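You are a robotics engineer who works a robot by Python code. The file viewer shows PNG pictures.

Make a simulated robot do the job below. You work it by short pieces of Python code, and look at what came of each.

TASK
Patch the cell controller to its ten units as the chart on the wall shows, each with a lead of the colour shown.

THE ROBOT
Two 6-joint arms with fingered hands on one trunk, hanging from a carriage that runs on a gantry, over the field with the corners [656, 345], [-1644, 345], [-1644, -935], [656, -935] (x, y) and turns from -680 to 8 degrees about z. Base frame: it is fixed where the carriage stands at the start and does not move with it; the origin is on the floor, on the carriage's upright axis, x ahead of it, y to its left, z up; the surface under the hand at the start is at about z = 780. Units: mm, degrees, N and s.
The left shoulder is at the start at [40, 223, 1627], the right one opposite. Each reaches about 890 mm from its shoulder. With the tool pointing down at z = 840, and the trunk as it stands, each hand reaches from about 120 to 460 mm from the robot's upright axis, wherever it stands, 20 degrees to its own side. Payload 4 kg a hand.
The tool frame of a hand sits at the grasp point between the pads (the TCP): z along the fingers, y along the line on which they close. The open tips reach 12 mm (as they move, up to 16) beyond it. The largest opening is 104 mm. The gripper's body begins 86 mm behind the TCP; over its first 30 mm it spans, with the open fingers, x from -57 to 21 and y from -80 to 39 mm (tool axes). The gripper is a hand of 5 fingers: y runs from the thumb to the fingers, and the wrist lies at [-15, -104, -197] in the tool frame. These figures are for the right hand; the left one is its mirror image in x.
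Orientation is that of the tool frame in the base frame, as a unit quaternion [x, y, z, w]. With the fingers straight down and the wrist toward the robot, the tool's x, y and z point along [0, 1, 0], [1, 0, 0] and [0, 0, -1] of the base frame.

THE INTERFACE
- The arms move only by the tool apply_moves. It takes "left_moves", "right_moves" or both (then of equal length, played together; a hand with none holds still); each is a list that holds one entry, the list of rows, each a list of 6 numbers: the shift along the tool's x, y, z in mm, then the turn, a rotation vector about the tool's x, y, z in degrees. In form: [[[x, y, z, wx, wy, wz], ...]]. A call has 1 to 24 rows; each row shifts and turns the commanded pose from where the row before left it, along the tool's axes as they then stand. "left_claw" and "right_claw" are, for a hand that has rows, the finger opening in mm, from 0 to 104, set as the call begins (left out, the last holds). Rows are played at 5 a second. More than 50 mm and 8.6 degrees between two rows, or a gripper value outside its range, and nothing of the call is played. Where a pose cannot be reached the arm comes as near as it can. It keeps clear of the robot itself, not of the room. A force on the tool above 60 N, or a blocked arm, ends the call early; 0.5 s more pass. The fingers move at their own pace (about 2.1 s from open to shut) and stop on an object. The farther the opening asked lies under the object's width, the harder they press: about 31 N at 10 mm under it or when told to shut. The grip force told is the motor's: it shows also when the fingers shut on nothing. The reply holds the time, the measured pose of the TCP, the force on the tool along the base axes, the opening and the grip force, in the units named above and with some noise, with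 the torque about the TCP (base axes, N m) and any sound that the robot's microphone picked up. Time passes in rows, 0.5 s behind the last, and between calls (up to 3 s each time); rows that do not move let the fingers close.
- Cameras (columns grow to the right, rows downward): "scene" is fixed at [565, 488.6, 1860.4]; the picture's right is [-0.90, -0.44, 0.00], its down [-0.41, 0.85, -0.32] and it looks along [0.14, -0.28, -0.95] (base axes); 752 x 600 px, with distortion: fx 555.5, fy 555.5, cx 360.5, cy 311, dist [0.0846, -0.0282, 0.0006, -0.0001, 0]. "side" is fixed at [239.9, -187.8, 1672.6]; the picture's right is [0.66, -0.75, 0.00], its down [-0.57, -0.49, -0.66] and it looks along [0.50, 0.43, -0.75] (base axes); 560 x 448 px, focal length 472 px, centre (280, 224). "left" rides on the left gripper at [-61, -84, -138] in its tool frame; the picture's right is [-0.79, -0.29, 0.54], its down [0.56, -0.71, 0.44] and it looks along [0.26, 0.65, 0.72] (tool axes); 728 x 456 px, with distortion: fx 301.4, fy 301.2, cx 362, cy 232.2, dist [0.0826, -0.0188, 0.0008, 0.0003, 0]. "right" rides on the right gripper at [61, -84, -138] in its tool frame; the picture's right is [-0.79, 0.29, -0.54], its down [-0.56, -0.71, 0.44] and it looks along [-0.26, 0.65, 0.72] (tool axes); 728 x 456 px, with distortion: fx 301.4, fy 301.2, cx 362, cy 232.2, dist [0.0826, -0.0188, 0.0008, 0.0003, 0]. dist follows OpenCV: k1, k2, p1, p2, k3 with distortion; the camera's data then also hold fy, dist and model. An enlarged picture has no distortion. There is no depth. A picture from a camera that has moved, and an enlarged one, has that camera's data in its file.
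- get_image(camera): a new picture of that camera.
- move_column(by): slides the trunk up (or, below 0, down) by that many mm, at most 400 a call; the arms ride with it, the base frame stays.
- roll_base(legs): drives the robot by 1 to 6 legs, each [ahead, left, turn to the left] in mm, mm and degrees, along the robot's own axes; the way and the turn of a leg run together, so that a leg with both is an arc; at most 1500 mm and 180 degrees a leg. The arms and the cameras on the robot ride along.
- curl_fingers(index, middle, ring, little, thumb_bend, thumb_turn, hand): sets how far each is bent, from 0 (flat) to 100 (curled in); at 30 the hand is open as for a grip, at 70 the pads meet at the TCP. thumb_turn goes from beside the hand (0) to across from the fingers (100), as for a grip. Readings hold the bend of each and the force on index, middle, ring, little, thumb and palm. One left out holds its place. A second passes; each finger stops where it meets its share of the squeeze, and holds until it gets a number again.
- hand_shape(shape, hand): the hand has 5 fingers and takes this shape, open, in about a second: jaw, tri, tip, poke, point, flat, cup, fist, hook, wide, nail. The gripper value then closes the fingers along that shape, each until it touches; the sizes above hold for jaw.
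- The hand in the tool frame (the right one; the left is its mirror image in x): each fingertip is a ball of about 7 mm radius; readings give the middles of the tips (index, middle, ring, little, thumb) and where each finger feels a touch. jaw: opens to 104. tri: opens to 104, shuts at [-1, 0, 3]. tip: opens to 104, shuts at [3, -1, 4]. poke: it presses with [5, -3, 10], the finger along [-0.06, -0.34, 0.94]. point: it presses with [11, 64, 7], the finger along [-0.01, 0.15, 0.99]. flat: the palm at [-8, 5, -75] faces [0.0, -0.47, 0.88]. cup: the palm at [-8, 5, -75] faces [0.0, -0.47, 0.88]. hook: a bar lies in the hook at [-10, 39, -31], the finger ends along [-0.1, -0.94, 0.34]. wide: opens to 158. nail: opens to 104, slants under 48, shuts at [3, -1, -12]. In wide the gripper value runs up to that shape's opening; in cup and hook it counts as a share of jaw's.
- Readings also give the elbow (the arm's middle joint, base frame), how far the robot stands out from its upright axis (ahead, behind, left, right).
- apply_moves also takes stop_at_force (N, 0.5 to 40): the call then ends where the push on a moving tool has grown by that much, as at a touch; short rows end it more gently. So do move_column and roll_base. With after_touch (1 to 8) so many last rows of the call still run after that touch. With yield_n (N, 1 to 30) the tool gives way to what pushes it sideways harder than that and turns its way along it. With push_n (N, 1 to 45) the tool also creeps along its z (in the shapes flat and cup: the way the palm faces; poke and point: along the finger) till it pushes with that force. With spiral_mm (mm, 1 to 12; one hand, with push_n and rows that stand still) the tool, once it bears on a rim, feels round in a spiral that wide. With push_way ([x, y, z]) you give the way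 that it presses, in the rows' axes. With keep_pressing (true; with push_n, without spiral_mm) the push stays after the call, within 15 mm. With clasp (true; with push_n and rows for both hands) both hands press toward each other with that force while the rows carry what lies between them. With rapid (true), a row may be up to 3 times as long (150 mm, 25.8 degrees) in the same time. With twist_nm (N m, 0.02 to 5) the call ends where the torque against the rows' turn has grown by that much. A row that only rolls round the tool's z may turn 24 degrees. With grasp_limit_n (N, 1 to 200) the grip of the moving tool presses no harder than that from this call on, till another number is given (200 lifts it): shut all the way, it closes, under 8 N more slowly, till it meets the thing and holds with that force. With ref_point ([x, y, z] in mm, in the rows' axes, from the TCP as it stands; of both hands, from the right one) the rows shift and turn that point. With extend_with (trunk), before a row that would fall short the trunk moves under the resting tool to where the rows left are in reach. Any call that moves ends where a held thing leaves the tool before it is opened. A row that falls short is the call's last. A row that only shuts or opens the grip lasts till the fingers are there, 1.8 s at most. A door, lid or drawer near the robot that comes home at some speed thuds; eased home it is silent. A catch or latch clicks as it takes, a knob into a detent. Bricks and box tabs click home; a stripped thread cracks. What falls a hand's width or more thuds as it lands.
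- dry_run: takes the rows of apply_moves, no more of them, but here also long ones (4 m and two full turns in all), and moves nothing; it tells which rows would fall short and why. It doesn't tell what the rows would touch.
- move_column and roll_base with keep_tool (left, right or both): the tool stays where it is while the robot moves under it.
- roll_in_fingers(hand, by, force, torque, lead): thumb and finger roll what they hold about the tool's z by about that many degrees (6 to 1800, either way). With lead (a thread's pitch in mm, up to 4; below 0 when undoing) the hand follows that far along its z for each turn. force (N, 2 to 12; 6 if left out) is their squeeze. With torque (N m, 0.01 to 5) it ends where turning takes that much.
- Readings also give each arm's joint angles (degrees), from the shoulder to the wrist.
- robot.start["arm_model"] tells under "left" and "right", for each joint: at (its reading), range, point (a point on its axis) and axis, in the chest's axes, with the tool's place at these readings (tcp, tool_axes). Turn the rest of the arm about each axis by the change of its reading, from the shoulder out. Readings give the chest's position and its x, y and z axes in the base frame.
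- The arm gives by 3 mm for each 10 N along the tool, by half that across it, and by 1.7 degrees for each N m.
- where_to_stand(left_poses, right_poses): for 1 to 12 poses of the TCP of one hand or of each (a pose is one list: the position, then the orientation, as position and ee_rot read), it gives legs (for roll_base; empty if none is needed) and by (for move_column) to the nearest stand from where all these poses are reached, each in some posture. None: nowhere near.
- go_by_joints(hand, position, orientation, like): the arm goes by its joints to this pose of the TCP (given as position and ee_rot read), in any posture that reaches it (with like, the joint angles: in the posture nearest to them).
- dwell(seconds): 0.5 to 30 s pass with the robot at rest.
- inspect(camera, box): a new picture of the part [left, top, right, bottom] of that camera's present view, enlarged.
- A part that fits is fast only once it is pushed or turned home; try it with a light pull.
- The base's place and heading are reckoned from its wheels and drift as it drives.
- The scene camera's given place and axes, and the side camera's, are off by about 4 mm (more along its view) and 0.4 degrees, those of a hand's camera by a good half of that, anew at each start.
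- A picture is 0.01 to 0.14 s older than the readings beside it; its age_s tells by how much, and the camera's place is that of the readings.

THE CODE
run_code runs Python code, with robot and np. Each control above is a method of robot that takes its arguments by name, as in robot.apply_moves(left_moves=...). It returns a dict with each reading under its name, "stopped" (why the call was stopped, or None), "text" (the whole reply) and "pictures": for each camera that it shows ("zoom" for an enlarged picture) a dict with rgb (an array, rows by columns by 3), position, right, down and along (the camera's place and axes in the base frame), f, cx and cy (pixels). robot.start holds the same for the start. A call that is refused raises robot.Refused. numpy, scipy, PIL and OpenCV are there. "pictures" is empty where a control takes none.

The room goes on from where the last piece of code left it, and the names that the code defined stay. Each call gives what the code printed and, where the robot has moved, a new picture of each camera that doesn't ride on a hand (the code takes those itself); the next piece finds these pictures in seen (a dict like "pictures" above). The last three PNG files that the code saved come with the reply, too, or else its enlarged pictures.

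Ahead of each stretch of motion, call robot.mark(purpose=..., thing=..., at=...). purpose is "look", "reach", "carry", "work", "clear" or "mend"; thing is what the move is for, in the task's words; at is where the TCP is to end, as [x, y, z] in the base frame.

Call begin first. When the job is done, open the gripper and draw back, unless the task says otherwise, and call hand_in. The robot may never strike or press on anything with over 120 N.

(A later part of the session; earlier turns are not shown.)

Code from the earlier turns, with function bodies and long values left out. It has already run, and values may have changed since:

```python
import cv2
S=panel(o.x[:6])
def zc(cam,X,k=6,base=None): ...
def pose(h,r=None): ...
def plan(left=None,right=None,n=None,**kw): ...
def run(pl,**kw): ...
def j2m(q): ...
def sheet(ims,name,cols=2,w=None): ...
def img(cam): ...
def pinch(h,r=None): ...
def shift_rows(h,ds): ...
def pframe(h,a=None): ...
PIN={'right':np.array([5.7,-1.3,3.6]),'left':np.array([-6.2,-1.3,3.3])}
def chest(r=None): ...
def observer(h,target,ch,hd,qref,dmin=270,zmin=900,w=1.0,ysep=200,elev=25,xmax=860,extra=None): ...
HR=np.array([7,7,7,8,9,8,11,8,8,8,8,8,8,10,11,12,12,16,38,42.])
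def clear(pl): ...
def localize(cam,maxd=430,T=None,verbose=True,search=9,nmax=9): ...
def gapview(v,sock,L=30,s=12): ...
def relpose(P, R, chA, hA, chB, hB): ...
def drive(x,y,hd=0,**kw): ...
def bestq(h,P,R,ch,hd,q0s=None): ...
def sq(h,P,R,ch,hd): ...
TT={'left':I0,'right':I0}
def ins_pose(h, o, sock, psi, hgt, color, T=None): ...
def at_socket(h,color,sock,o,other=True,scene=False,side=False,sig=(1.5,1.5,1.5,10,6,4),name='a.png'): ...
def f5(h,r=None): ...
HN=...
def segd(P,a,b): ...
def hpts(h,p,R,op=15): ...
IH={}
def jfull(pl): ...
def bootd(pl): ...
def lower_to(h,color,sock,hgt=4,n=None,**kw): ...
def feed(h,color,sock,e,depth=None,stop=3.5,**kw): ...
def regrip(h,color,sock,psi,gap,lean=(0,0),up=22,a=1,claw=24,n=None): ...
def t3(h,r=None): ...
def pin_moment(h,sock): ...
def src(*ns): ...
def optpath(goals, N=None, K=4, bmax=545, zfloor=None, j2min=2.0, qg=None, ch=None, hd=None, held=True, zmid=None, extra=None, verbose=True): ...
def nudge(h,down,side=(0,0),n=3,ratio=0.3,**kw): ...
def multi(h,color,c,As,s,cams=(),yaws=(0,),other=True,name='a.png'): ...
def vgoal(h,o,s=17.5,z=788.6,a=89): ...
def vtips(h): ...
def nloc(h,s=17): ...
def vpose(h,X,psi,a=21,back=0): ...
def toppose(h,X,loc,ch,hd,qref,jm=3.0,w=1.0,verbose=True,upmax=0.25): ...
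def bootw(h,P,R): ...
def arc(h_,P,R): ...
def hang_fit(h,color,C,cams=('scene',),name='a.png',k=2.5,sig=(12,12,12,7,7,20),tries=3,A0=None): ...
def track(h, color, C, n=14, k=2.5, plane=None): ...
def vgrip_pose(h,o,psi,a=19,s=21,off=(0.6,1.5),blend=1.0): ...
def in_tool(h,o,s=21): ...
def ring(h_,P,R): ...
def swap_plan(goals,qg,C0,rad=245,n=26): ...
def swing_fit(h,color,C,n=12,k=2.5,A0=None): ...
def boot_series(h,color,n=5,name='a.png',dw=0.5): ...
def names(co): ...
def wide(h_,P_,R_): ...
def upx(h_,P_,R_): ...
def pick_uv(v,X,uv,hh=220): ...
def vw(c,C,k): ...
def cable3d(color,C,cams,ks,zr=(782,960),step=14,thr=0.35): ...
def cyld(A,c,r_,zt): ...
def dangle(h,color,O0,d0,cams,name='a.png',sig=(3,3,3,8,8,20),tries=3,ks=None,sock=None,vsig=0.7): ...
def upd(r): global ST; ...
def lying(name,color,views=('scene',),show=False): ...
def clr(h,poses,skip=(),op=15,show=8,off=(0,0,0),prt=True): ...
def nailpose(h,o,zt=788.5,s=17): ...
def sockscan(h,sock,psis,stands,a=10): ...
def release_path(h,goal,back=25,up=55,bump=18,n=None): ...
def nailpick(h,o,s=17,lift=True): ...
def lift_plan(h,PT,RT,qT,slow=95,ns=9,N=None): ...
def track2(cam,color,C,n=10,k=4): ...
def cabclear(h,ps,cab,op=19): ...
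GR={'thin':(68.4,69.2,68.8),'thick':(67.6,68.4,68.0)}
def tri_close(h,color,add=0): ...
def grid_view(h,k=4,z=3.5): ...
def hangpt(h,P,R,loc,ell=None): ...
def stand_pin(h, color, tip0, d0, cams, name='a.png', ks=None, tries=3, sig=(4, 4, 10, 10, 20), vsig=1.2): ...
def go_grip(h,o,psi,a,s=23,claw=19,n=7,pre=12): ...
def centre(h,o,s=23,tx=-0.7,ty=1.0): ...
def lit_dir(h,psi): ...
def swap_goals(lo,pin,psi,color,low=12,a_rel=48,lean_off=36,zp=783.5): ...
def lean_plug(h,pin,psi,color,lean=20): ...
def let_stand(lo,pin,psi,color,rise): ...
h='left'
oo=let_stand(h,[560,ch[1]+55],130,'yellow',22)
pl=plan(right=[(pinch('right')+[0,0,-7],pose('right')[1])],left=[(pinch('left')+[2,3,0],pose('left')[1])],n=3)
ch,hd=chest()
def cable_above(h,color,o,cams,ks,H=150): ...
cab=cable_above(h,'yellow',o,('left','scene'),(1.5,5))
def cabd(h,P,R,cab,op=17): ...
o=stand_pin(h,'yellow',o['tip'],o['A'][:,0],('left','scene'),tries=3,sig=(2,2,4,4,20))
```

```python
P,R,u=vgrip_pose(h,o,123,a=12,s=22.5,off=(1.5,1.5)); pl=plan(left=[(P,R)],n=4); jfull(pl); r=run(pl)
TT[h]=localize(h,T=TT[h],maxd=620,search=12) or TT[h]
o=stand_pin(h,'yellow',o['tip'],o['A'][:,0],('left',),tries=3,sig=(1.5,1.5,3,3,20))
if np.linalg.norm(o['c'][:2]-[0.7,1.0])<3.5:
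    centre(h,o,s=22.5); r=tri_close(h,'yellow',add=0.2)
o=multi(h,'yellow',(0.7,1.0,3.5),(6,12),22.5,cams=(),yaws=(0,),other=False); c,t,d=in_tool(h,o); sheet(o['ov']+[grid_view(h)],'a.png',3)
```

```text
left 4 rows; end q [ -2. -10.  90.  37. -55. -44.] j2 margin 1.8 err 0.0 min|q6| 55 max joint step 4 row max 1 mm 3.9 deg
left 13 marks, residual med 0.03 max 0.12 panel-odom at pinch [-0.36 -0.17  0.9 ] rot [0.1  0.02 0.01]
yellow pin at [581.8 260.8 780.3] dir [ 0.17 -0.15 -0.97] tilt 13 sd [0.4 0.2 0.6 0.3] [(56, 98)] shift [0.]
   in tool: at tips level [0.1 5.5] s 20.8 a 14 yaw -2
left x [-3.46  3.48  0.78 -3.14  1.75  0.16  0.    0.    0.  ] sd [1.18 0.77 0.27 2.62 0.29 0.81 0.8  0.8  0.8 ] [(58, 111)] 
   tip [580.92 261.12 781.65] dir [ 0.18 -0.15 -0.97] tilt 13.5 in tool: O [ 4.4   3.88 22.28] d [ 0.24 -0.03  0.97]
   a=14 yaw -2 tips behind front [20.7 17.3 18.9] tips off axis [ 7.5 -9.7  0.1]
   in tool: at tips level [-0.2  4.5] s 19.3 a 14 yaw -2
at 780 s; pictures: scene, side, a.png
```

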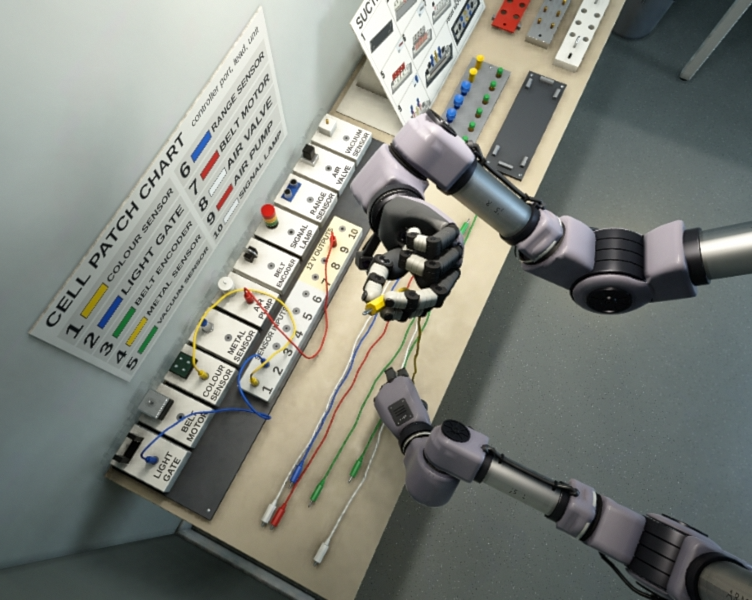

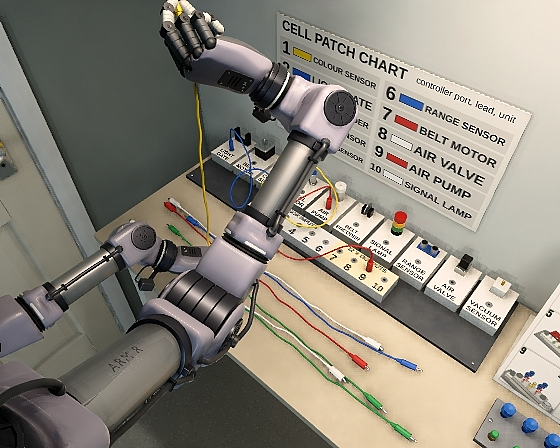

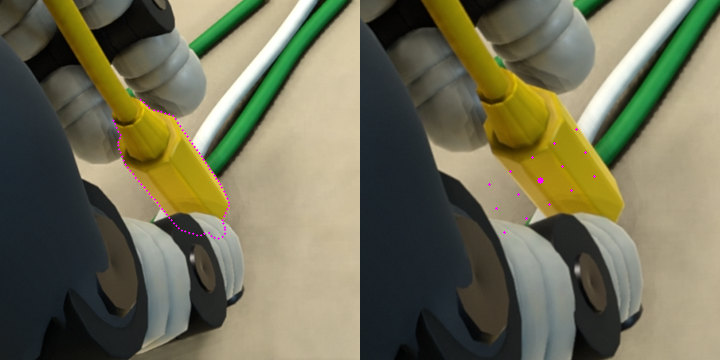

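```python
r=upd(robot.apply_moves(left_moves=[[[-0.55,1.9,-0.9,0,0,0]]*2]))
TT[h]=localize(h,T=TT[h],maxd=620,search=12,verbose=False) or TT[h]
o=stand_pin(h,'yellow',[581.3,260.6],[0.17,-0.16,-0.97],('left',),tries=2,sig=(1.5,1.5,3,3,20))
if abs(o['c'][0]-0.7)<1.6 and abs(o['c'][1]-1)<2.5: r=tri_close(h,'yellow',add=0.2)
o=multi(h,'yellow',(0.7,1.0,3.5),(6,12),22.5,cams=(),yaws=(0,),other=False); c,t,d=in_tool(h,o); sheet(o['ov']+[grid_view(h)],'a.png',3)
```

```text
yellow pin at [583.1 259.8 780.2] dir [ 0.2  -0.17 -0.97] tilt 15 sd [0.5 0.2 1.2 0.6] [(47, 92)] shift [-0.1]
   in tool: at tips level [ 1.5 -1.3] s 22.5 a 14 yaw -0
  left t 781.8 w 6.3 ff [3.0, 0.5, 0.1, 0.0, 3.5, 0.0] F [-0.1, -0.5, -0.3] grip pt [577.3 267.  814.1] []
   tips [[-5.3, 9.8, 3.1], [10.3, 9.1, 3.7], [0.1, -9.8, 2.6]] touch [[-2.9, 5.4, 2.8], [5.9, 4.0, 5.7], [-0.4, -4.5, 3.3]] tq [0.0, -0.01, -0.03]
left x [-2.53  0.02 -1.23  5.55 -0.91  0.19  0.    0.    0.  ] sd [1.36 0.91 0.28 3.41 0.36 0.72 0.8  0.8  0.8 ] [(49, 113)] 
   tip [583.24 259.08 782.94] dir [ 0.15 -0.19 -0.97] tilt 14.1 in tool: O [ 5.79  0.4  22.83] d [ 0.19 -0.03  0.98]
   a=11 yaw -2 tips behind front [21.8 18.2 20.6] tips off axis [ 7.1 -8.1  1.7]
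   in tool: at tips level [2. 1.] s 19.7 a 11 yaw -2
at 782 s; pictures: scene, side, a.png
```

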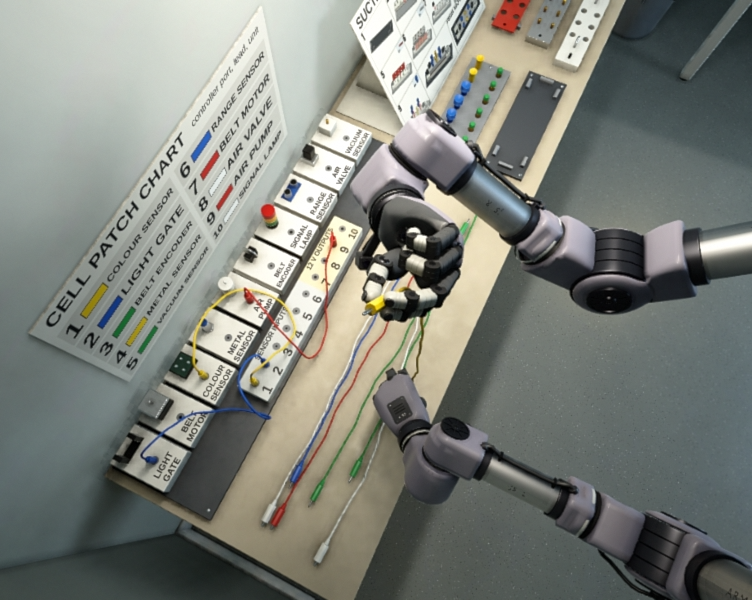

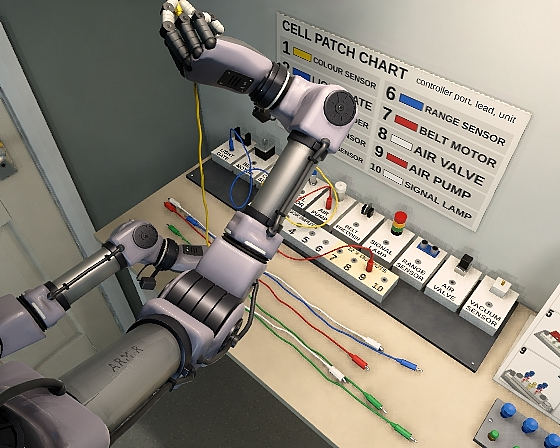

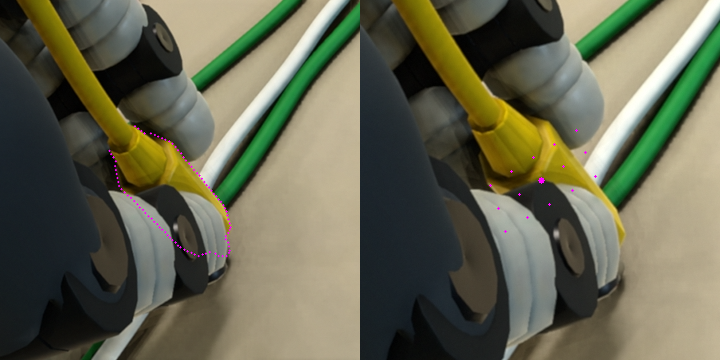

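```python
GR['thin']=(68.8,70.2,69.3)
A=pframe('left',11); IH['left']=dict(loc=(np.array([1.0,0.7,3.5])+A[:,0]*21.5,A),T=TT['left'])
A=pframe('right',8); IH['right']=dict(loc=(np.array([-1.0,0.7,3.5])+A[:,0]*22,A),T=TT['right'])
def carry_plan(h,color,sock,psi,B,hgt=26,zhi=962,obs_kw={},obs_up=190,N1=None):
    oh='right' if h=='left' else 'left'; ch,hd=chest(); chB=np.array([B[0],B[1],ch[2]])
    P,R=ins_pose(h,IH[h],sock,psi,hgt,color); q=bestq(h,P,R,chB,0)[0]; print(h,sock,P.round(0),sq(h,P,R,chB,0),'seated',sq(h,P-[0,0,hgt+16],R,chB,0))
    kw=dict(zmin=945,xmax=800,ysep=215); kw.update(obs_kw); PO,RO,qO=observer(oh,S[sock]+[0,0,22],chB,0,[10,-5,0,75,20,-50,0],**kw)
    Pa,Ra=relpose(np.r_[P[:2],max(zhi,P[2])],R,chB,0,ch,hd); Pb,Rb=relpose(PO+[0,0,obs_up],RO,chB,0,ch,hd)
    pl=optpath({h:(Pa,Ra),oh:(Pb,Rb)},qg={h:q,oh:qO},zmid={h:zhi-10,oh:min(Pb[2],pinch(oh)[2])},N=N1); jfull(pl); bootd(pl); clear(pl)
    return pl,(P,R),(PO,RO)
pl,GI,GO=carry_plan('left','yellow','METAL SENSOR',103,(290,200))
clr('left',[(GI[0]-[0,0,40]-GI[1]@PIN['left'],GI[1])],op=10,show=12)
sheet([zc('scene',np.array([880,300,830.]),4)],'a.png',1)
```

```text
left METAL SENSOR [920. 330. 884.] [ 27  -8  66  11 -57 -11] e0 j6 seated [ 29  -7  56  13 -49 -13] e0 j8
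observer right [ -5.  -9. 106.  42. -43. -18.] pinch [801. 121. 945.] cam [ 663.   77. 1037.] wrist [ 689.    7. 1013.] uv [205. 275.] dist 415 pin dir [ 0.41  0.19 -0.89] cost 1.8
  left 20 rows; end q [ 28.  -9.  79.   8. -70.  -8.] j2 margin 1.6 err 0.0 min|q6| 56 max joint step 3 row max 13 mm 2.4 deg
  right 20 rows; end q [  4. -18. 130.  22. -73.  -0.] j2 margin -6.6 err 0.0 min|q6| 54 max joint step 10 row max 19 mm 7.6 deg
  boot to boot [537, 511, 486, 462, 440, 418, 398, 378, 359, 341, 325, 311, 300, 292, 289, 290, 293, 298, 306, 311]
  left lowest 812 lowest over panel 9999 max x 792 y 244..466
  right lowest 1123 lowest over panel 9999 max x 730 y -59..335
  hands apart 163; pinch distance max 561
   left clear: cMET/iPIP 1 @0
at 782 s; pictures: a.png
```

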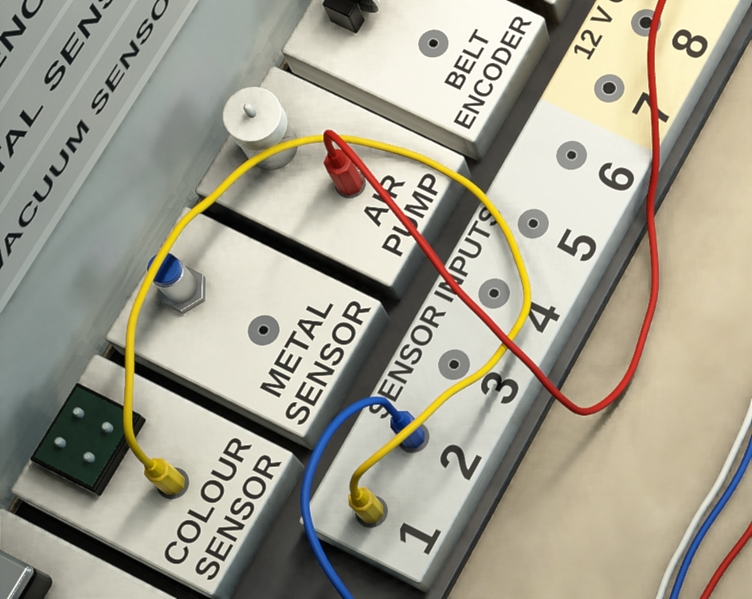

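```python
def arch_path(h,goals,qg,zhi,N=None):
    oh=[k for k in goals if k!=h]; P0_=pinch(h); P1=goals[h][0]; L_=np.linalg.norm((P1-P0_)[:2])+1e-6
    def exf(h_,P,R):
        if h_!=h: return np.zeros(1)
        d0=np.linalg.norm((P-P0_)[:2]); d1=np.linalg.norm((P-P1)[:2]); need=min(zhi,P0_[2]+d0*4.0,P1[2]+d1*3.5); return np.array([max(need-P[2],0)/2.5])
    return optpath(goals,qg=qg,zmid={h:700,**{k:min(goals[k][0][2],pinch(k)[2]) for k in oh}},extra=exf,N=N,K=6)
def stage_goals(h,color,sock,psi,B,hgt=26,**obs_kw):
    oh='right' if h=='left' else 'left'; ch,hd=chest(); chB=np.array([B[0],B[1],ch[2]])
    P,R=ins_pose(h,IH[h],sock,psi,hgt,color); q=bestq(h,P,R,chB,0)[0]; print(h,sock,P.round(0),sq(h,P,R,chB,0),'seated',sq(h,P-[0,0,hgt+16],R,chB,0))
    kw=dict(zmin=945,xmax=800,ysep=215); kw.update(obs_kw); PO,RO,qO=observer(oh,S[sock]+[0,0,22],chB,0,[10,-5,0,75,20,-50,0],**kw)
    return {h:(P,R),oh:(PO,RO)},{h:q,oh:qO},chB
G,QG,chB=stage_goals('left','yellow','METAL SENSOR',103,(290,200)); ch,hd=chest()
Ga={k:relpose(*G[k],chB,0,ch,hd) for k in G}
pl=arch_path('left',Ga,QG,962,N=22); jfull(pl); bootd(pl); clear(pl)
Z=np.array([p+R@PIN['left'] for p,R in pl['left']])+(chB-ch); print(Z.round(0).tolist()); print(np.array([p for p,R in pl['right']])[:,2].round(0))
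sheet([img('side')],'a.png',1)
```

```text
left METAL SENSOR [920. 330. 884.] [ 27  -8  66  11 -57 -11] e0 j6 seated [ 29  -7  56  13 -49 -13] e0 j8
observer right [ -5.  -9. 106.  42. -43. -18.] pinch [801. 121. 945.] cam [ 663.   77. 1037.] wrist [ 689.    7. 1013.] uv [205. 275.] dist 415 pin dir [ 0.41  0.19 -0.89] cost 1.8
  left 22 rows; end q [ 27.  -8.  66.  11. -57. -11.] j2 margin 1.5 err 0.0 min|q6| 56 max joint step 5 row max 19 mm 2.9 deg
  right 22 rows; end q [ -5.  -9. 106.  42. -43. -18.] j2 margin 2.0 err 0.0 min|q6| 43 max joint step 8 row max 27 mm 7.0 deg
  boot to boot [530, 491, 454, 417, 381, 346, 311, 276, 244, 214, 190, 175, 173, 179, 189, 202, 215, 227, 239, 251, 262, 268]
  left lowest 815 lowest over panel 9999 max x 792 y 243..478
  right lowest 933 lowest over panel 9999 max x 731 y -59..337
  hands apart 97; pinch distance max 555
[[750.0, 259.0, 825.0], [754.0, 261.0, 843.0], [758.0, 262.0, 862.0], [762.0, 264.0, 880.0], [765.0, 266.0, 898.0], [770.0, 269.0, 916.0], [775.0, 271.0, 934.0], [781.0, 274.0, 951.0], [789.0, 277.0, 968.0], [798.0, 281.0, 984.0], [810.0, 286.0, 998.0], [825.0, 292.0, 1007.0], [842.0, 299.0, 1008.0], [859.0, 306.0, 1003.0], [873.0, 311.0, 992.0], [885.0, 316.0, 979.0], [894.0, 320.0, 963.0], [902.0, 323.0, 946.0], [909.0, 325.0, 929.0], [915.0, 327.0, 911.0], [919.0, 329.0, 893.0], [920.0, 330.0, 884.0]]
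[1377. 1357. 1337. 1317. 1299. 1280. 1260. 1240. 1221. 1201. 1181. 1160. 1140. 1118. 1096. 1074. 1051. 1029. 1005.  981.  957.  945.]
at 782 s; pictures: a.png
```

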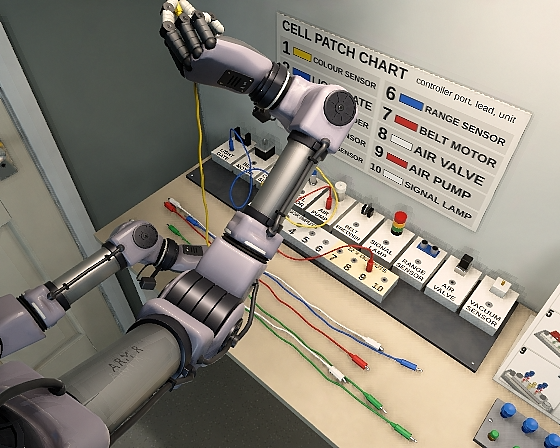

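```python
robot.mark(purpose='carry',thing='yellow plug to METAL SENSOR',at=[float(v) for v in G['left'][0]])
r=run({k:v[:8] for k,v in pl.items()}); f5('left'); f5('right')
r=drive(290,200,0); ch,hd=chest(); print(ch,hd)
TT['left']=localize('left',T=TT['left'],search=14) or TT['left']; TT['right']=TT['left']
G,QG,chB=stage_goals('left','yellow','METAL SENSOR',103,ch[:2])
def over_path(h,goals,qg,zhi,N=None,slope=2.2):
    oh=[k for k in goals if k!=h]; P0_=pinch(h); P1=goals[h][0]
    def exf(h_,P,R):
        if h_!=h: return np.zeros(1)
        d0=np.linalg.norm((P-P0_)[:2]); d1=np.linalg.norm((P-P1)[:2]); need=min(zhi,P0_[2]+d0*slope,P1[2]+d1*slope); return np.array([max(need-P[2],0)/2.5])
    return optpath(goals,qg=qg,zmid={h:700,**{k:min(goals[k][0][2],pinch(k)[2]) for k in oh}},extra=exf,N=N,K=5)
pl=over_path('left',G,QG,948,N=15,slope=1.6); jfull(pl); bootd(pl); clear(pl); clr('left',pl['left'],op=10,show=15)
print(np.array([p+R@PIN['left'] for p,R in pl['left']]).round(0).tolist())
r=run(pl); f5('left'); t3('left'); f5('right')
IH['left']=at_socket('left','yellow','METAL SENSOR',IH['left'],sig=(2.5,1.5,1.5,20,7,7),side=True)
```

```text
left t 784.1 w 6.0 ff [3.0, 0.6, 0.1, 0.0, 3.4, 0.1] F [0.3, -0.1, -0.8] grip pt [610.5 283.8 949. ] []
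  right t 784.1 w 5.0 ff [3.6, 1.9, 0.1, 0.0, 4.6, 0.0] F [0.0, 0.6, 0.7] grip pt [ 634.3  253.7 1241.3] []
[ 292.1  199.8 1393. ] 0.005729577932209639
left 17 marks, residual med 0.11 max 0.39 panel-odom at pinch [-1.49 -0.56  1.84] rot [-0.04 -0.29  0.14]
left METAL SENSOR [921. 329. 883.] [ 27  -8  66  11 -57 -11] e0 j6 seated [ 29  -7  56  13 -49 -13] e0 j8
observer right [ -6.  -8. 106.  42. -43. -18.] pinch [801. 121. 945.] cam [ 664.   76. 1038.] wrist [ 689.    7. 1013.] uv [206. 276.] dist 415 pin dir [ 0.41  0.19 -0.89] cost 1.8
  left 15 rows; end q [ 27.  -8.  66.  11. -57. -11.] j2 margin 2.5 err 0.0 min|q6| 57 max joint step 4 row max 13 mm 2.1 deg
  right 15 rows; end q [ -6.  -8. 106.  42. -43. -18.] j2 margin 2.8 err 0.0 min|q6| 42 max joint step 8 row max 24 mm 6.7 deg
  boot to boot [266, 249, 235, 224, 215, 210, 209, 212, 218, 226, 235, 244, 253, 263, 268]
  left lowest 875 lowest over panel 875 max x 969 y 263..471
  right lowest 933 lowest over panel 938 max x 833 y -62..260
  hands apart 132; pinch distance max 278
   left clear: >15
[[786.0, 279.0, 952.0], [799.0, 283.0, 953.0], [811.0, 288.0, 954.0], [824.0, 293.0, 954.0], [836.0, 297.0, 954.0], [849.0, 302.0, 953.0], [861.0, 307.0, 952.0], [873.0, 311.0, 949.0], [885.0, 315.0, 943.0], [894.0, 319.0, 935.0], [902.0, 322.0, 925.0], [909.0, 324.0, 913.0], [914.0, 326.0, 901.0], [919.0, 328.0, 889.0], [921.0, 329.0, 883.0]]
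  left t 790.0 w 5.9 ff [3.1, 0.7, 0.0, 0.1, 3.3, 0.0] F [0.5, -0.1, -0.4] grip pt [925.1 335.  882.3] []
   tips [[-5.3, 9.8, 3.1], [10.3, 9.1, 3.7], [0.5, -10.2, 1.9]] touch [[-3.4, 6.0, 2.4], [5.8, 3.3, 4.6], [0.1, -4.9, 3.1]] tq [-0.01, -0.03, 0.01]
  right t 790.0 w 5.0 ff [3.6, 2.1, 0.0, 0.0, 4.3, 0.0] F [0.2, -1.3, 0.3] grip pt [804.  113.7 940.6] []
left 8 marks, residual med 0.06 max 0.14 panel-odom at pinch [ 0.16 -1.89  1.77] rot [ 0.04 -0.19  0.02]
right 23 marks, residual med 0.03 max 0.10 panel-odom at pinch [0.76 1.39 1.27] rot [ 0.06 -0.    0.04]
left x [ 0.06  0.17 -1.89  0.51  2.64 -2.12  0.18  0.27  0.1 ] sd [0.63 0.43 0.15 2.2  0.31 0.28 0.44 0.43 0.52] [(33, 116), (52, 135), (31, 50)] 
   tip [926.28 335.5  849.  ] dir [-0.02  0.06 -1.  ] tilt 3.4 in tool: O [ 7.73 -0.48 24.09] d [ 0.24 -0.07  0.97]
   pinch 23.3 behind the front; axis - pinch (base) [2.41 4.31 0.17]
   tip - socket [ 2.75  0.35 26.81]
at 790 s; pictures: scene, side, a.png
```

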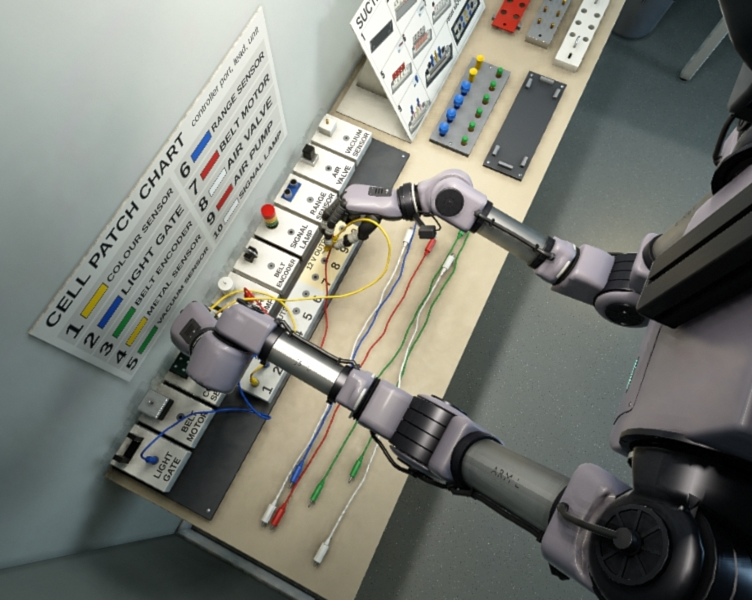

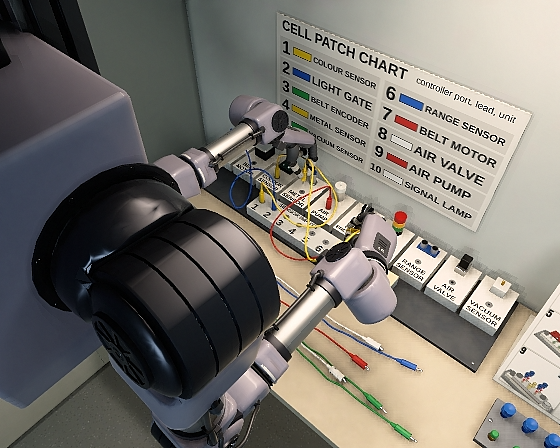

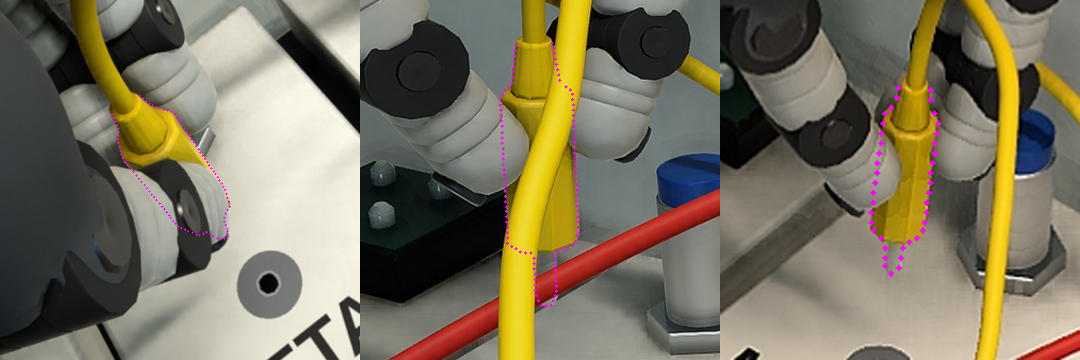

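```python
h='left'; sock='METAL SENSOR'
robot.mark(purpose='carry',thing='yellow plug to METAL SENSOR',at=[float(v) for v in pose(h)[0]-[0,0,23]])
e=lower_to(h,'yellow',sock,4,side=True); f5(h)
if np.linalg.norm(e[:2])<2.2 and 2<e[2]<7:
    e=feed(h,'yellow',sock,e,depth=7.5,stop=3,side=True); f5(h); t3(h)
o=IH[h]; sheet(o['ov']+[gapview(o['views'][1],sock,L=52,s=6)],'a.png',4)
```

```text
left clear: >6
  left t 791.4 w 5.9 ff 2.9 3.3 F [-0.3, -0.9, 0.5] tips [[-5.3, 9.8, 3.1], [0.5, -10.2, 1.9]]  I off(up-side,axial) [1.7 1.1] T off(up-side,axial) [-0.2  0.5] pinch [917.8 329.5 859.7]  
   tracking [-0.9  0.6 -2. ]
left 12 marks, residual med 0.02 max 0.06 panel-odom at pinch [ 0.17 -0.78  2.18] rot [-0.02 -0.04  0.03]
right 23 marks, residual med 0.04 max 0.14 panel-odom at pinch [0.96 1.16 1.36] rot [ 0.04 -0.    0.05]
left x [-0.69  0.52  1.71 -3.64 -0.25  0.38 -0.04  0.2   0.36] sd [0.54 0.4  0.11 1.9  0.32 0.26 0.43 0.44 0.48] [(36, 114), (68, 133), (36, 52)] 
   tip [922.32 334.68 825.51] dir [-0.   -0.01 -1.  ] tilt 0.6 in tool: O [ 5.84  0.17 23.89] d [ 0.23 -0.06  0.97]
   pinch 22.6 behind the front; axis - pinch (base) [ 2.47  2.57 -0.03]
   tip - socket [-1.22 -0.46  3.32]
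  left t 791.4 w 5.9 ff [2.9, 0.7, 0.0, 0.0, 3.3, 0.0] F [-0.3, -0.9, 0.5] grip pt [920.5 337.2 857.5] []
  left t 793.4 w 5.8 ff 3.3 3.6 F [-0.4, -1.3, 0.2] tips [[-5.3, 9.8, 3.1], [0.5, -10.2, 1.9]]  I off(up-side,axial) [2.1 1.9] T off(up-side,axial) [-1.6  0.6] pinch [918.8 331.  851.4] stopped in row 6 (left hand): the force on the tool changed by as much as was asked; the commanded pose now lies on the row's line, as far along as the tool got 
   moved [ 1.   1.5 -8.3]
left 13 marks, residual med 0.03 max 0.05 panel-odom at pinch [ 1.28 -0.19  1.72] rot [0.08 0.03 0.02]
right 24 marks, residual med 0.04 max 0.15 panel-odom at pinch [0.96 1.26 1.33] rot [0.04 0.01 0.05]
left x [-1.33  0.37  1.48 -0.69  0.27 -0.65 -0.27  0.09  0.08] sd [0.62 0.44 0.11 1.94 0.27 0.27 0.44 0.46 0.51] [(37, 116), (53, 131), (34, 50)] 
   tip [924.   335.47 817.82] dir [-0.01 -0.   -1.  ] tilt 0.6 in tool: O [ 4.18  0.5  22.93] d [ 0.24 -0.08  0.97]
   pinch 21.3 behind the front; axis - pinch (base) [ 2.61  1.02 -0.03]
   tip - socket [ 0.46  0.32 -4.37]
  left t 793.4 w 5.8 ff [3.3, 0.9, 0.1, 0.1, 3.6, 0.0] F [-0.4, -1.3, 0.2] grip pt [921.6 338.7 849.2] ["stopped in row 6 (left hand): the force on the tool changed by as much as was asked; the commanded pose now lies on the row's line, as far along as the tool got"]
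   tips [[-5.3, 9.8, 3.1], [10.3, 9.1, 3.7], [0.5, -10.2, 1.9]] touch [[-2.5, 6.4, 3.4], [6.1, 5.4, 5.0], [-0.5, -4.2, 3.5]] tq [0.01, -0.03, -0.01]
at 793 s; pictures: scene, side, a.png
```

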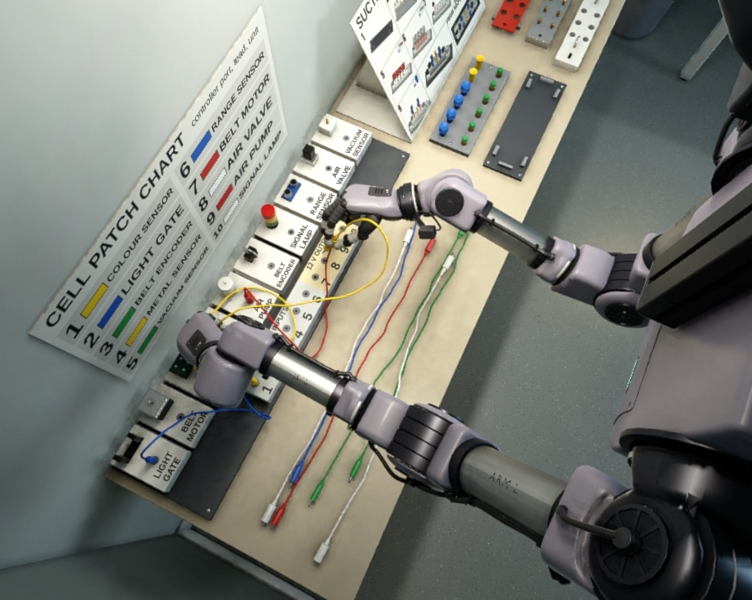

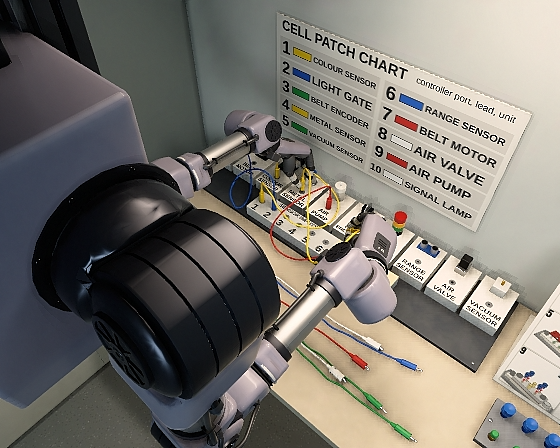

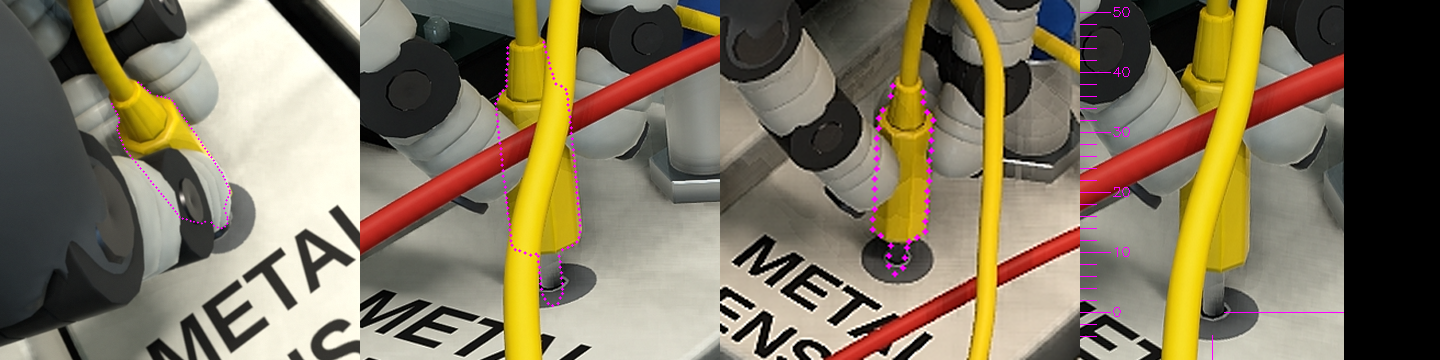

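```python
def view_sock(h,color,sock,**kw):
    IH[h]=at_socket(h,color,sock,IH[h],sig=(3,1.5,1.5,5,4,4),**kw); o=IH[h]; k=1 if len(o['views'])>1 else 0
    sheet(o['ov']+[gapview(o['views'][k],sock,L=52,s=6)],'a.png',4); return o['tip']-S[sock]
robot.mark(purpose='work',thing='press yellow plug home in METAL SENSOR',at=[float(v) for v in pose(h)[0]-[0,0,10]])
r=nudge(h,2.5,side=(-0.3,-1.0),n=2,ratio=0.1); 
r=upd(robot.curl_fingers(hand=h,index=71.6,middle=72.8,thumb_bend=72.0)); f5(h); t3(h)
ff=r[h+'_finger forces']
if min(ff[0],ff[1])>1.5 and ff[4]>7: r=nudge(h,7,side=(0,0),n=3,ratio=0.15,stop_at_force=18); f5(h); t3(h)
e=view_sock(h,'yellow',sock,side=True)
```

```text
left t 794.0 w 5.6 ff 3.4 4.0 F [-0.8, 0.1, 2.6] tips [[-5.3, 9.8, 3.1], [0.5, -10.2, 1.9]]  I off(up-side,axial) [2.2 1.5] T off(up-side,axial) [-0.9  0.2] pinch [920.8 330.  850.8]  
  left t 794.9 w 4.5 ff [9.1, 6.5, 0.0, 0.0, 11.5, 0.0] F [-0.9, 0.6, 2.9] grip pt [923.1 338.4 850.1] []
   tips [[-5.3, 5.0, 3.2], [9.8, 6.1, 0.6], [2.1, -12.7, 3.4]] touch [[-3.1, 2.1, 2.1], [5.7, 2.2, 8.0], [2.1, -8.3, 3.9]] tq [0.08, 0.02, 0.0]
  left t 796.0 w 3.5 ff 9.3 10.1 F [-0.8, -0.9, 9.9] tips [[-6.2, 2.7, 2.7], [3.3, -13.2, 4.7]]  I off(up-side,axial) [3.9 0.7] T off(up-side,axial) [ 0.2 -0.9] pinch [920.7 329.5 848. ]  
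  left t 796.0 w 3.5 ff [9.3, 4.5, 0.1, 0.0, 10.1, 0.0] F [-0.8, -0.9, 9.9] grip pt [923.5 337.2 845.8] []
   tips [[-6.2, 2.7, 2.7], [9.8, 6.1, 0.6], [3.3, -13.2, 4.7]] touch [[-2.5, 0.4, 1.1], [5.7, 1.8, 4.7], [3.0, -7.4, 4.0]] tq [0.06, 0.02, -0.03]
left 13 marks, residual med 0.02 max 0.06 panel-odom at pinch [ 0.23 -0.83  2.22] rot [-0.04 -0.    0.02]
right 21 marks, residual med 0.04 max 0.13 panel-odom at pinch [ 1.53 -0.16  0.7 ] rot [ 0.06  0.   -0.03]
left x [ 0.63 -3.58 -4.11 -0.7  -3.64  5.47 -0.34  0.09  0.24] sd [0.75 0.59 0.15 2.46 0.32 0.3  0.47 0.54 0.56] [(20, 108), (52, 130), (16, 47)] 
   tip [924.63 335.46 814.64] dir [ 0.08 -0.08 -0.99] tilt 6.4 in tool: O [ 7.09 -1.67 22.59] d [0.18 0.02 0.98]
   pinch 20.2 behind the front; axis - pinch (base) [ 4.15  4.19 -0.02]
   tip - socket [ 1.1   0.31 -7.54]
at 796 s; pictures: scene, side, a.png
```

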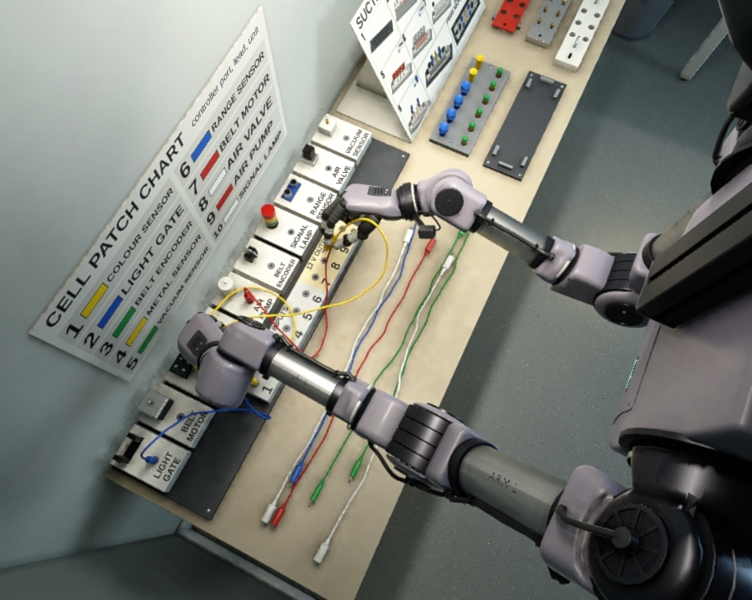

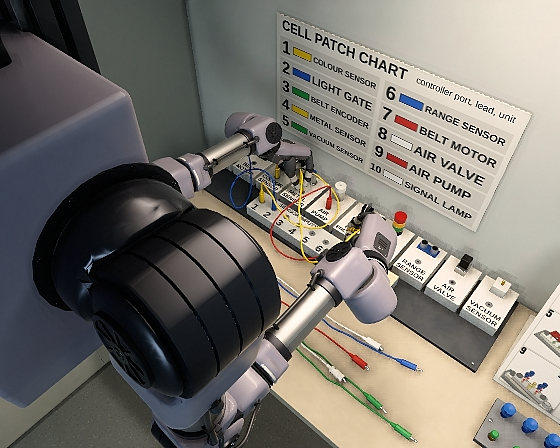

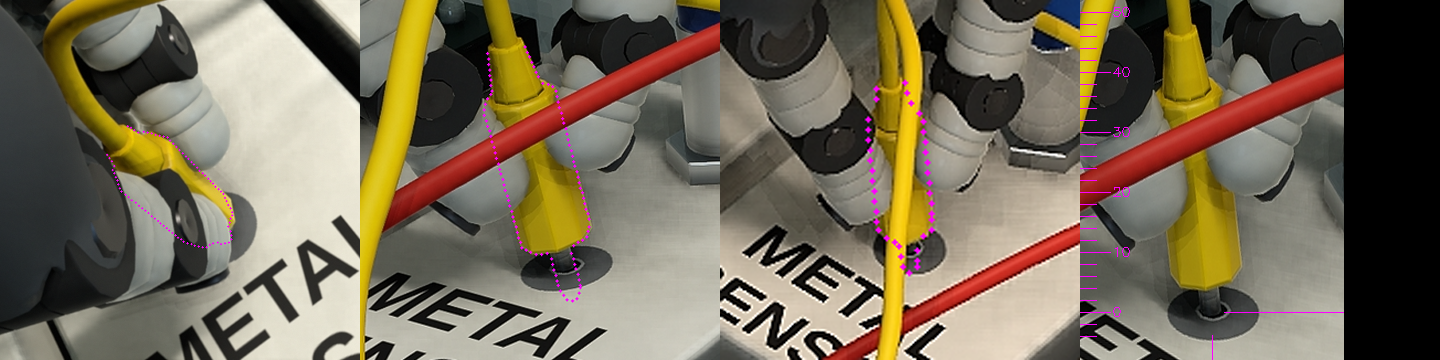

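```python
r=upd(robot.apply_moves(left_moves=shift_rows(h,[[1.4,-1.3,-0.5],[1.2,-1.1,-1.2],[0,0,-2.2],[0,0,-2.2]]),stop_at_force=12)); f5(h); t3(h)
e=view_sock(h,'yellow',sock,side=True)
```

```text
left t 797.1 w 3.9 ff [9.4, 4.7, 0.0, 0.0, 12.9, 0.0] F [-4.2, 1.1, 16.8] grip pt [925.6 336.1 843.4] []
   tips [[-6.0, 2.2, 0.9], [10.2, 3.7, 1.2], [4.7, -13.4, 4.3]] touch [[-3.0, -1.6, 1.3], [6.2, 0.4, 3.5], [2.9, -9.7, 5.2]] tq [0.04, 0.02, 0.07]
left 13 marks, residual med 0.03 max 0.16 panel-odom at pinch [ 0.06 -0.36  2.43] rot [0.   0.14 0.02]
right 22 marks, residual med 0.05 max 0.14 panel-odom at pinch [1.09 0.58 0.24] rot [0.07 0.05 0.02]
left x [-2.31 -1.2   0.47  1.08  0.17 -3.24 -0.14 -0.2   0.24] sd [0.76 0.46 0.16 2.21 0.26 0.28 0.45 0.52 0.55] [(29, 117), (53, 131), (15, 48)] 
   tip [923.75 334.89 814.47] dir [ 0.02 -0.07 -1.  ] tilt 4.0 in tool: O [ 6.12 -3.85 20.45] d [ 0.18 -0.03  0.98]
   pinch 18.7 behind the front; axis - pinch (base) [ 3.1   2.85 -0.11]
   tip - socket [ 0.22 -0.26 -7.72]
at 797 s; pictures: scene, side, a.png
```

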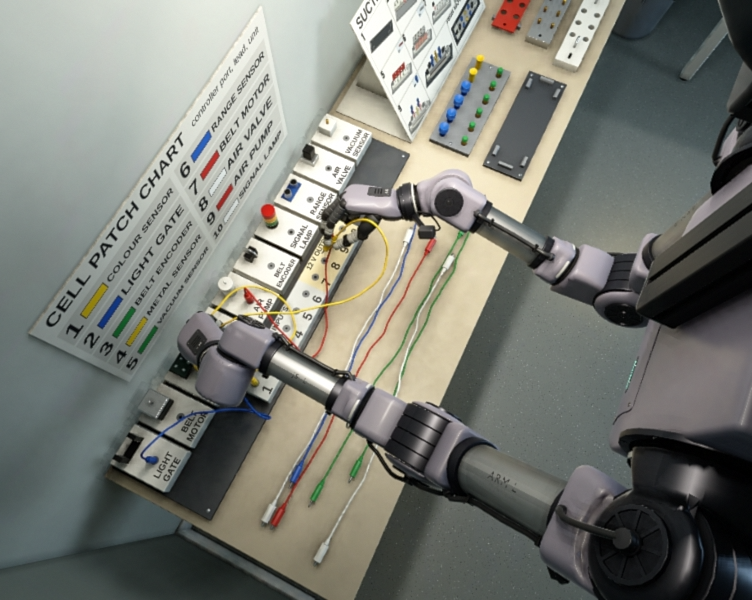

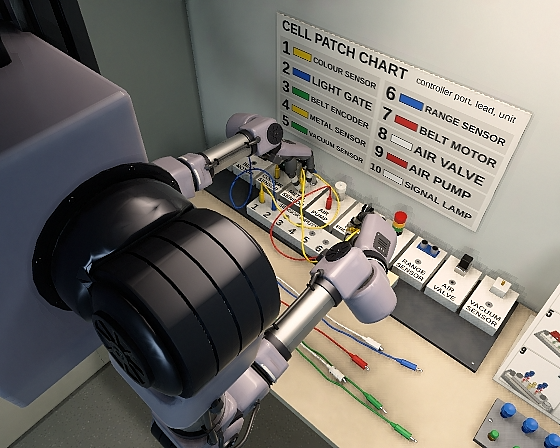

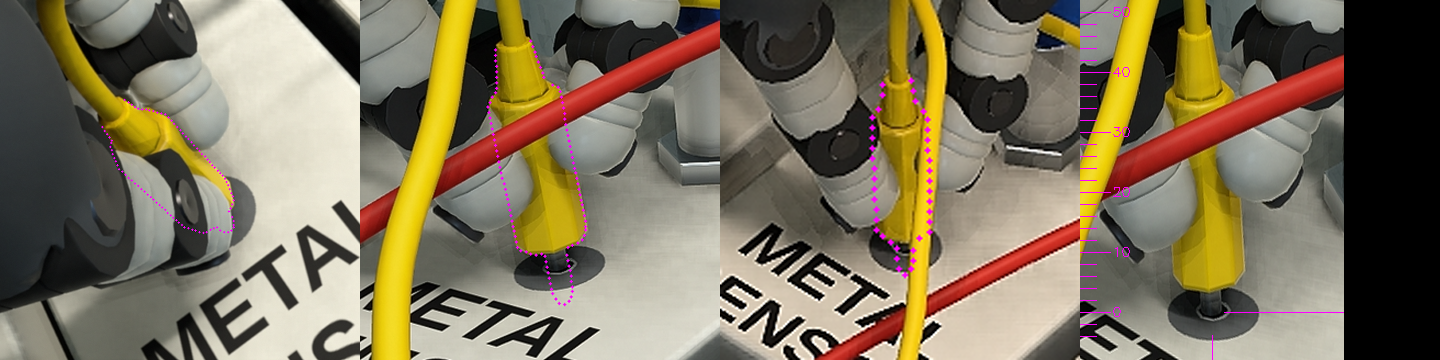

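```python
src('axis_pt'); M,dF=pin_moment(h,sock); print(M.round(0),dF.round(1))
c=np.clip(-0.6*dF,-2.5,2.5); print(c)
r=upd(robot.apply_moves(left_moves=shift_rows(h,[c*0.6,c*0.4+[0,0,-0.8],[0,0,-1.4],[0,0,-1.4]]),stop_at_force=9)); f5(h); t3(h); M,dF=pin_moment(h,sock); print(M.round(0),dF.round(1))
e=view_sock(h,'yellow',sock,side=True)
```

```text
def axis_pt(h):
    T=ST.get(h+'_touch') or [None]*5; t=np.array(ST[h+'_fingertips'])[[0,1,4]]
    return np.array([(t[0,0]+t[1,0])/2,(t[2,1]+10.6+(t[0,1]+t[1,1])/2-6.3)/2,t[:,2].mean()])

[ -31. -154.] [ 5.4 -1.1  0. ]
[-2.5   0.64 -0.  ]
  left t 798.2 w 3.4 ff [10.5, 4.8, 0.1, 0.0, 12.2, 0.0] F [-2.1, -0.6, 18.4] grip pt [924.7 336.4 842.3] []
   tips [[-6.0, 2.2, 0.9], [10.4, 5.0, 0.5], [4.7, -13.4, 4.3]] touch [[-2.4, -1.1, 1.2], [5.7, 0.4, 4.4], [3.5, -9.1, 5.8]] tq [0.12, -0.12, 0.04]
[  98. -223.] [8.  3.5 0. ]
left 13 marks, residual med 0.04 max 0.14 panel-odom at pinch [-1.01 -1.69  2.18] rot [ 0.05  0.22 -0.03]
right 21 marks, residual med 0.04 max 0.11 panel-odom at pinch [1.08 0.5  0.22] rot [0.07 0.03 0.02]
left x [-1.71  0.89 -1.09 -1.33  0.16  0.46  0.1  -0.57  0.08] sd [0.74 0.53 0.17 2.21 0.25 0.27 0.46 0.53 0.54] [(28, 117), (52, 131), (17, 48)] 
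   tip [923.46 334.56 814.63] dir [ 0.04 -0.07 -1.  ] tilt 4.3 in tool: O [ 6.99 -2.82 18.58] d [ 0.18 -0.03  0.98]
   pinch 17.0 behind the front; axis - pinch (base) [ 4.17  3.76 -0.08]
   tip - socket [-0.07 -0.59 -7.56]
at 798 s; pictures: scene, side, a.png
```

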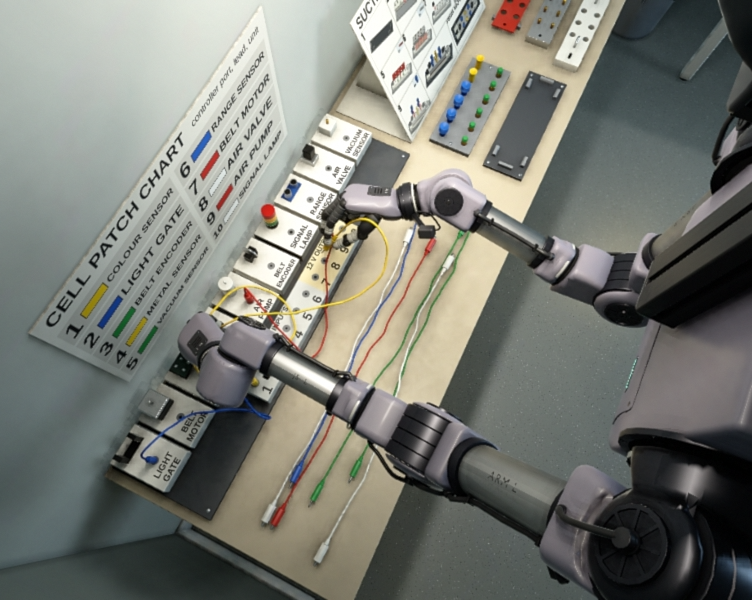

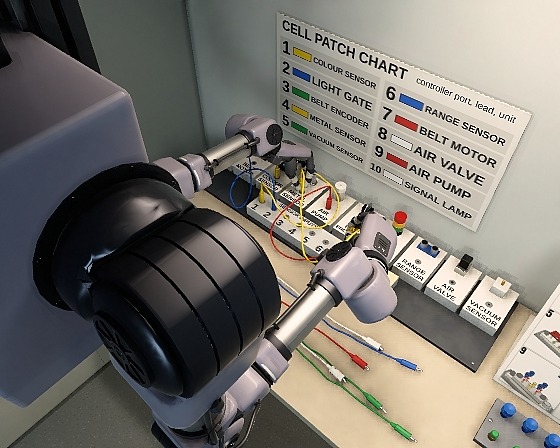

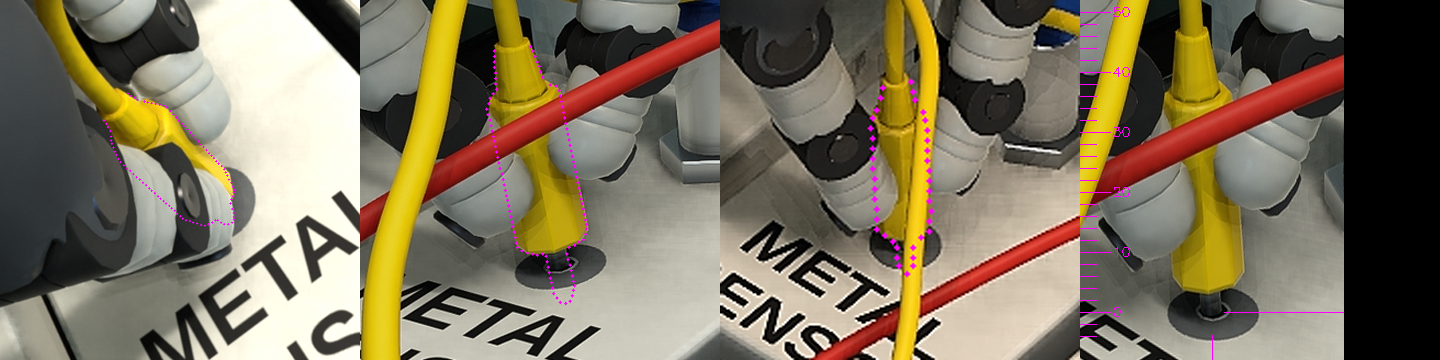

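```python
robot.mark(purpose='mend',thing='grip the yellow plug in METAL SENSOR higher',at=[float(v) for v in pose(h)[0]+[0,0,10]])
r=nudge(h,-7,side=(0,0),n=3,ratio=0.0); f5(h)
o=regrip(h,'yellow',sock,103,6.6,lean=(0,0),up=25,a=2,claw=19)
```

```text
left t 799.1 w 3.7 ff 11.3 9.0 F [2.8, -0.2, 7.2] tips [[-6.2, 1.5, 1.7], [4.2, -12.7, 3.8]]  I off(up-side,axial) [3.9 1. ] T off(up-side,axial) [-1.4  0.6] pinch [921.5 328.3 844.1]  
  left t 799.1 w 3.7 ff [11.3, 6.4, 0.0, 0.0, 9.0, 0.0] F [2.8, -0.2, 7.2] grip pt [924.2 336.  841.9] []
  left 6 rows; end q [ 26. -11.  60.  -2. -48. -10.] j2 margin 2.9 err 0.0 min|q6| 48 max joint step 9 row max 4 mm 5.5 deg
   left clear: cMET/iPIP 2 @2
  left t 800.7 w 20.7 ff [0.1, 1.2, 0.0, 0.0, 0.0, 0.1] F [-5.1, 1.7, -2.0] grip pt [914.6 339.5 844.2] []
   METAL SENSOR gap 6.0 lean (x,y) [-2.4 -0.8] roll -19 sd [0.43 0.36 0.25] [(43, 116), (57, 127)]
   plug axis - grip centre [ 8.4 -3.9  8.5] in tool [-2.2  9.2 -8.3]
at 801 s; pictures: scene, side, a.png
```

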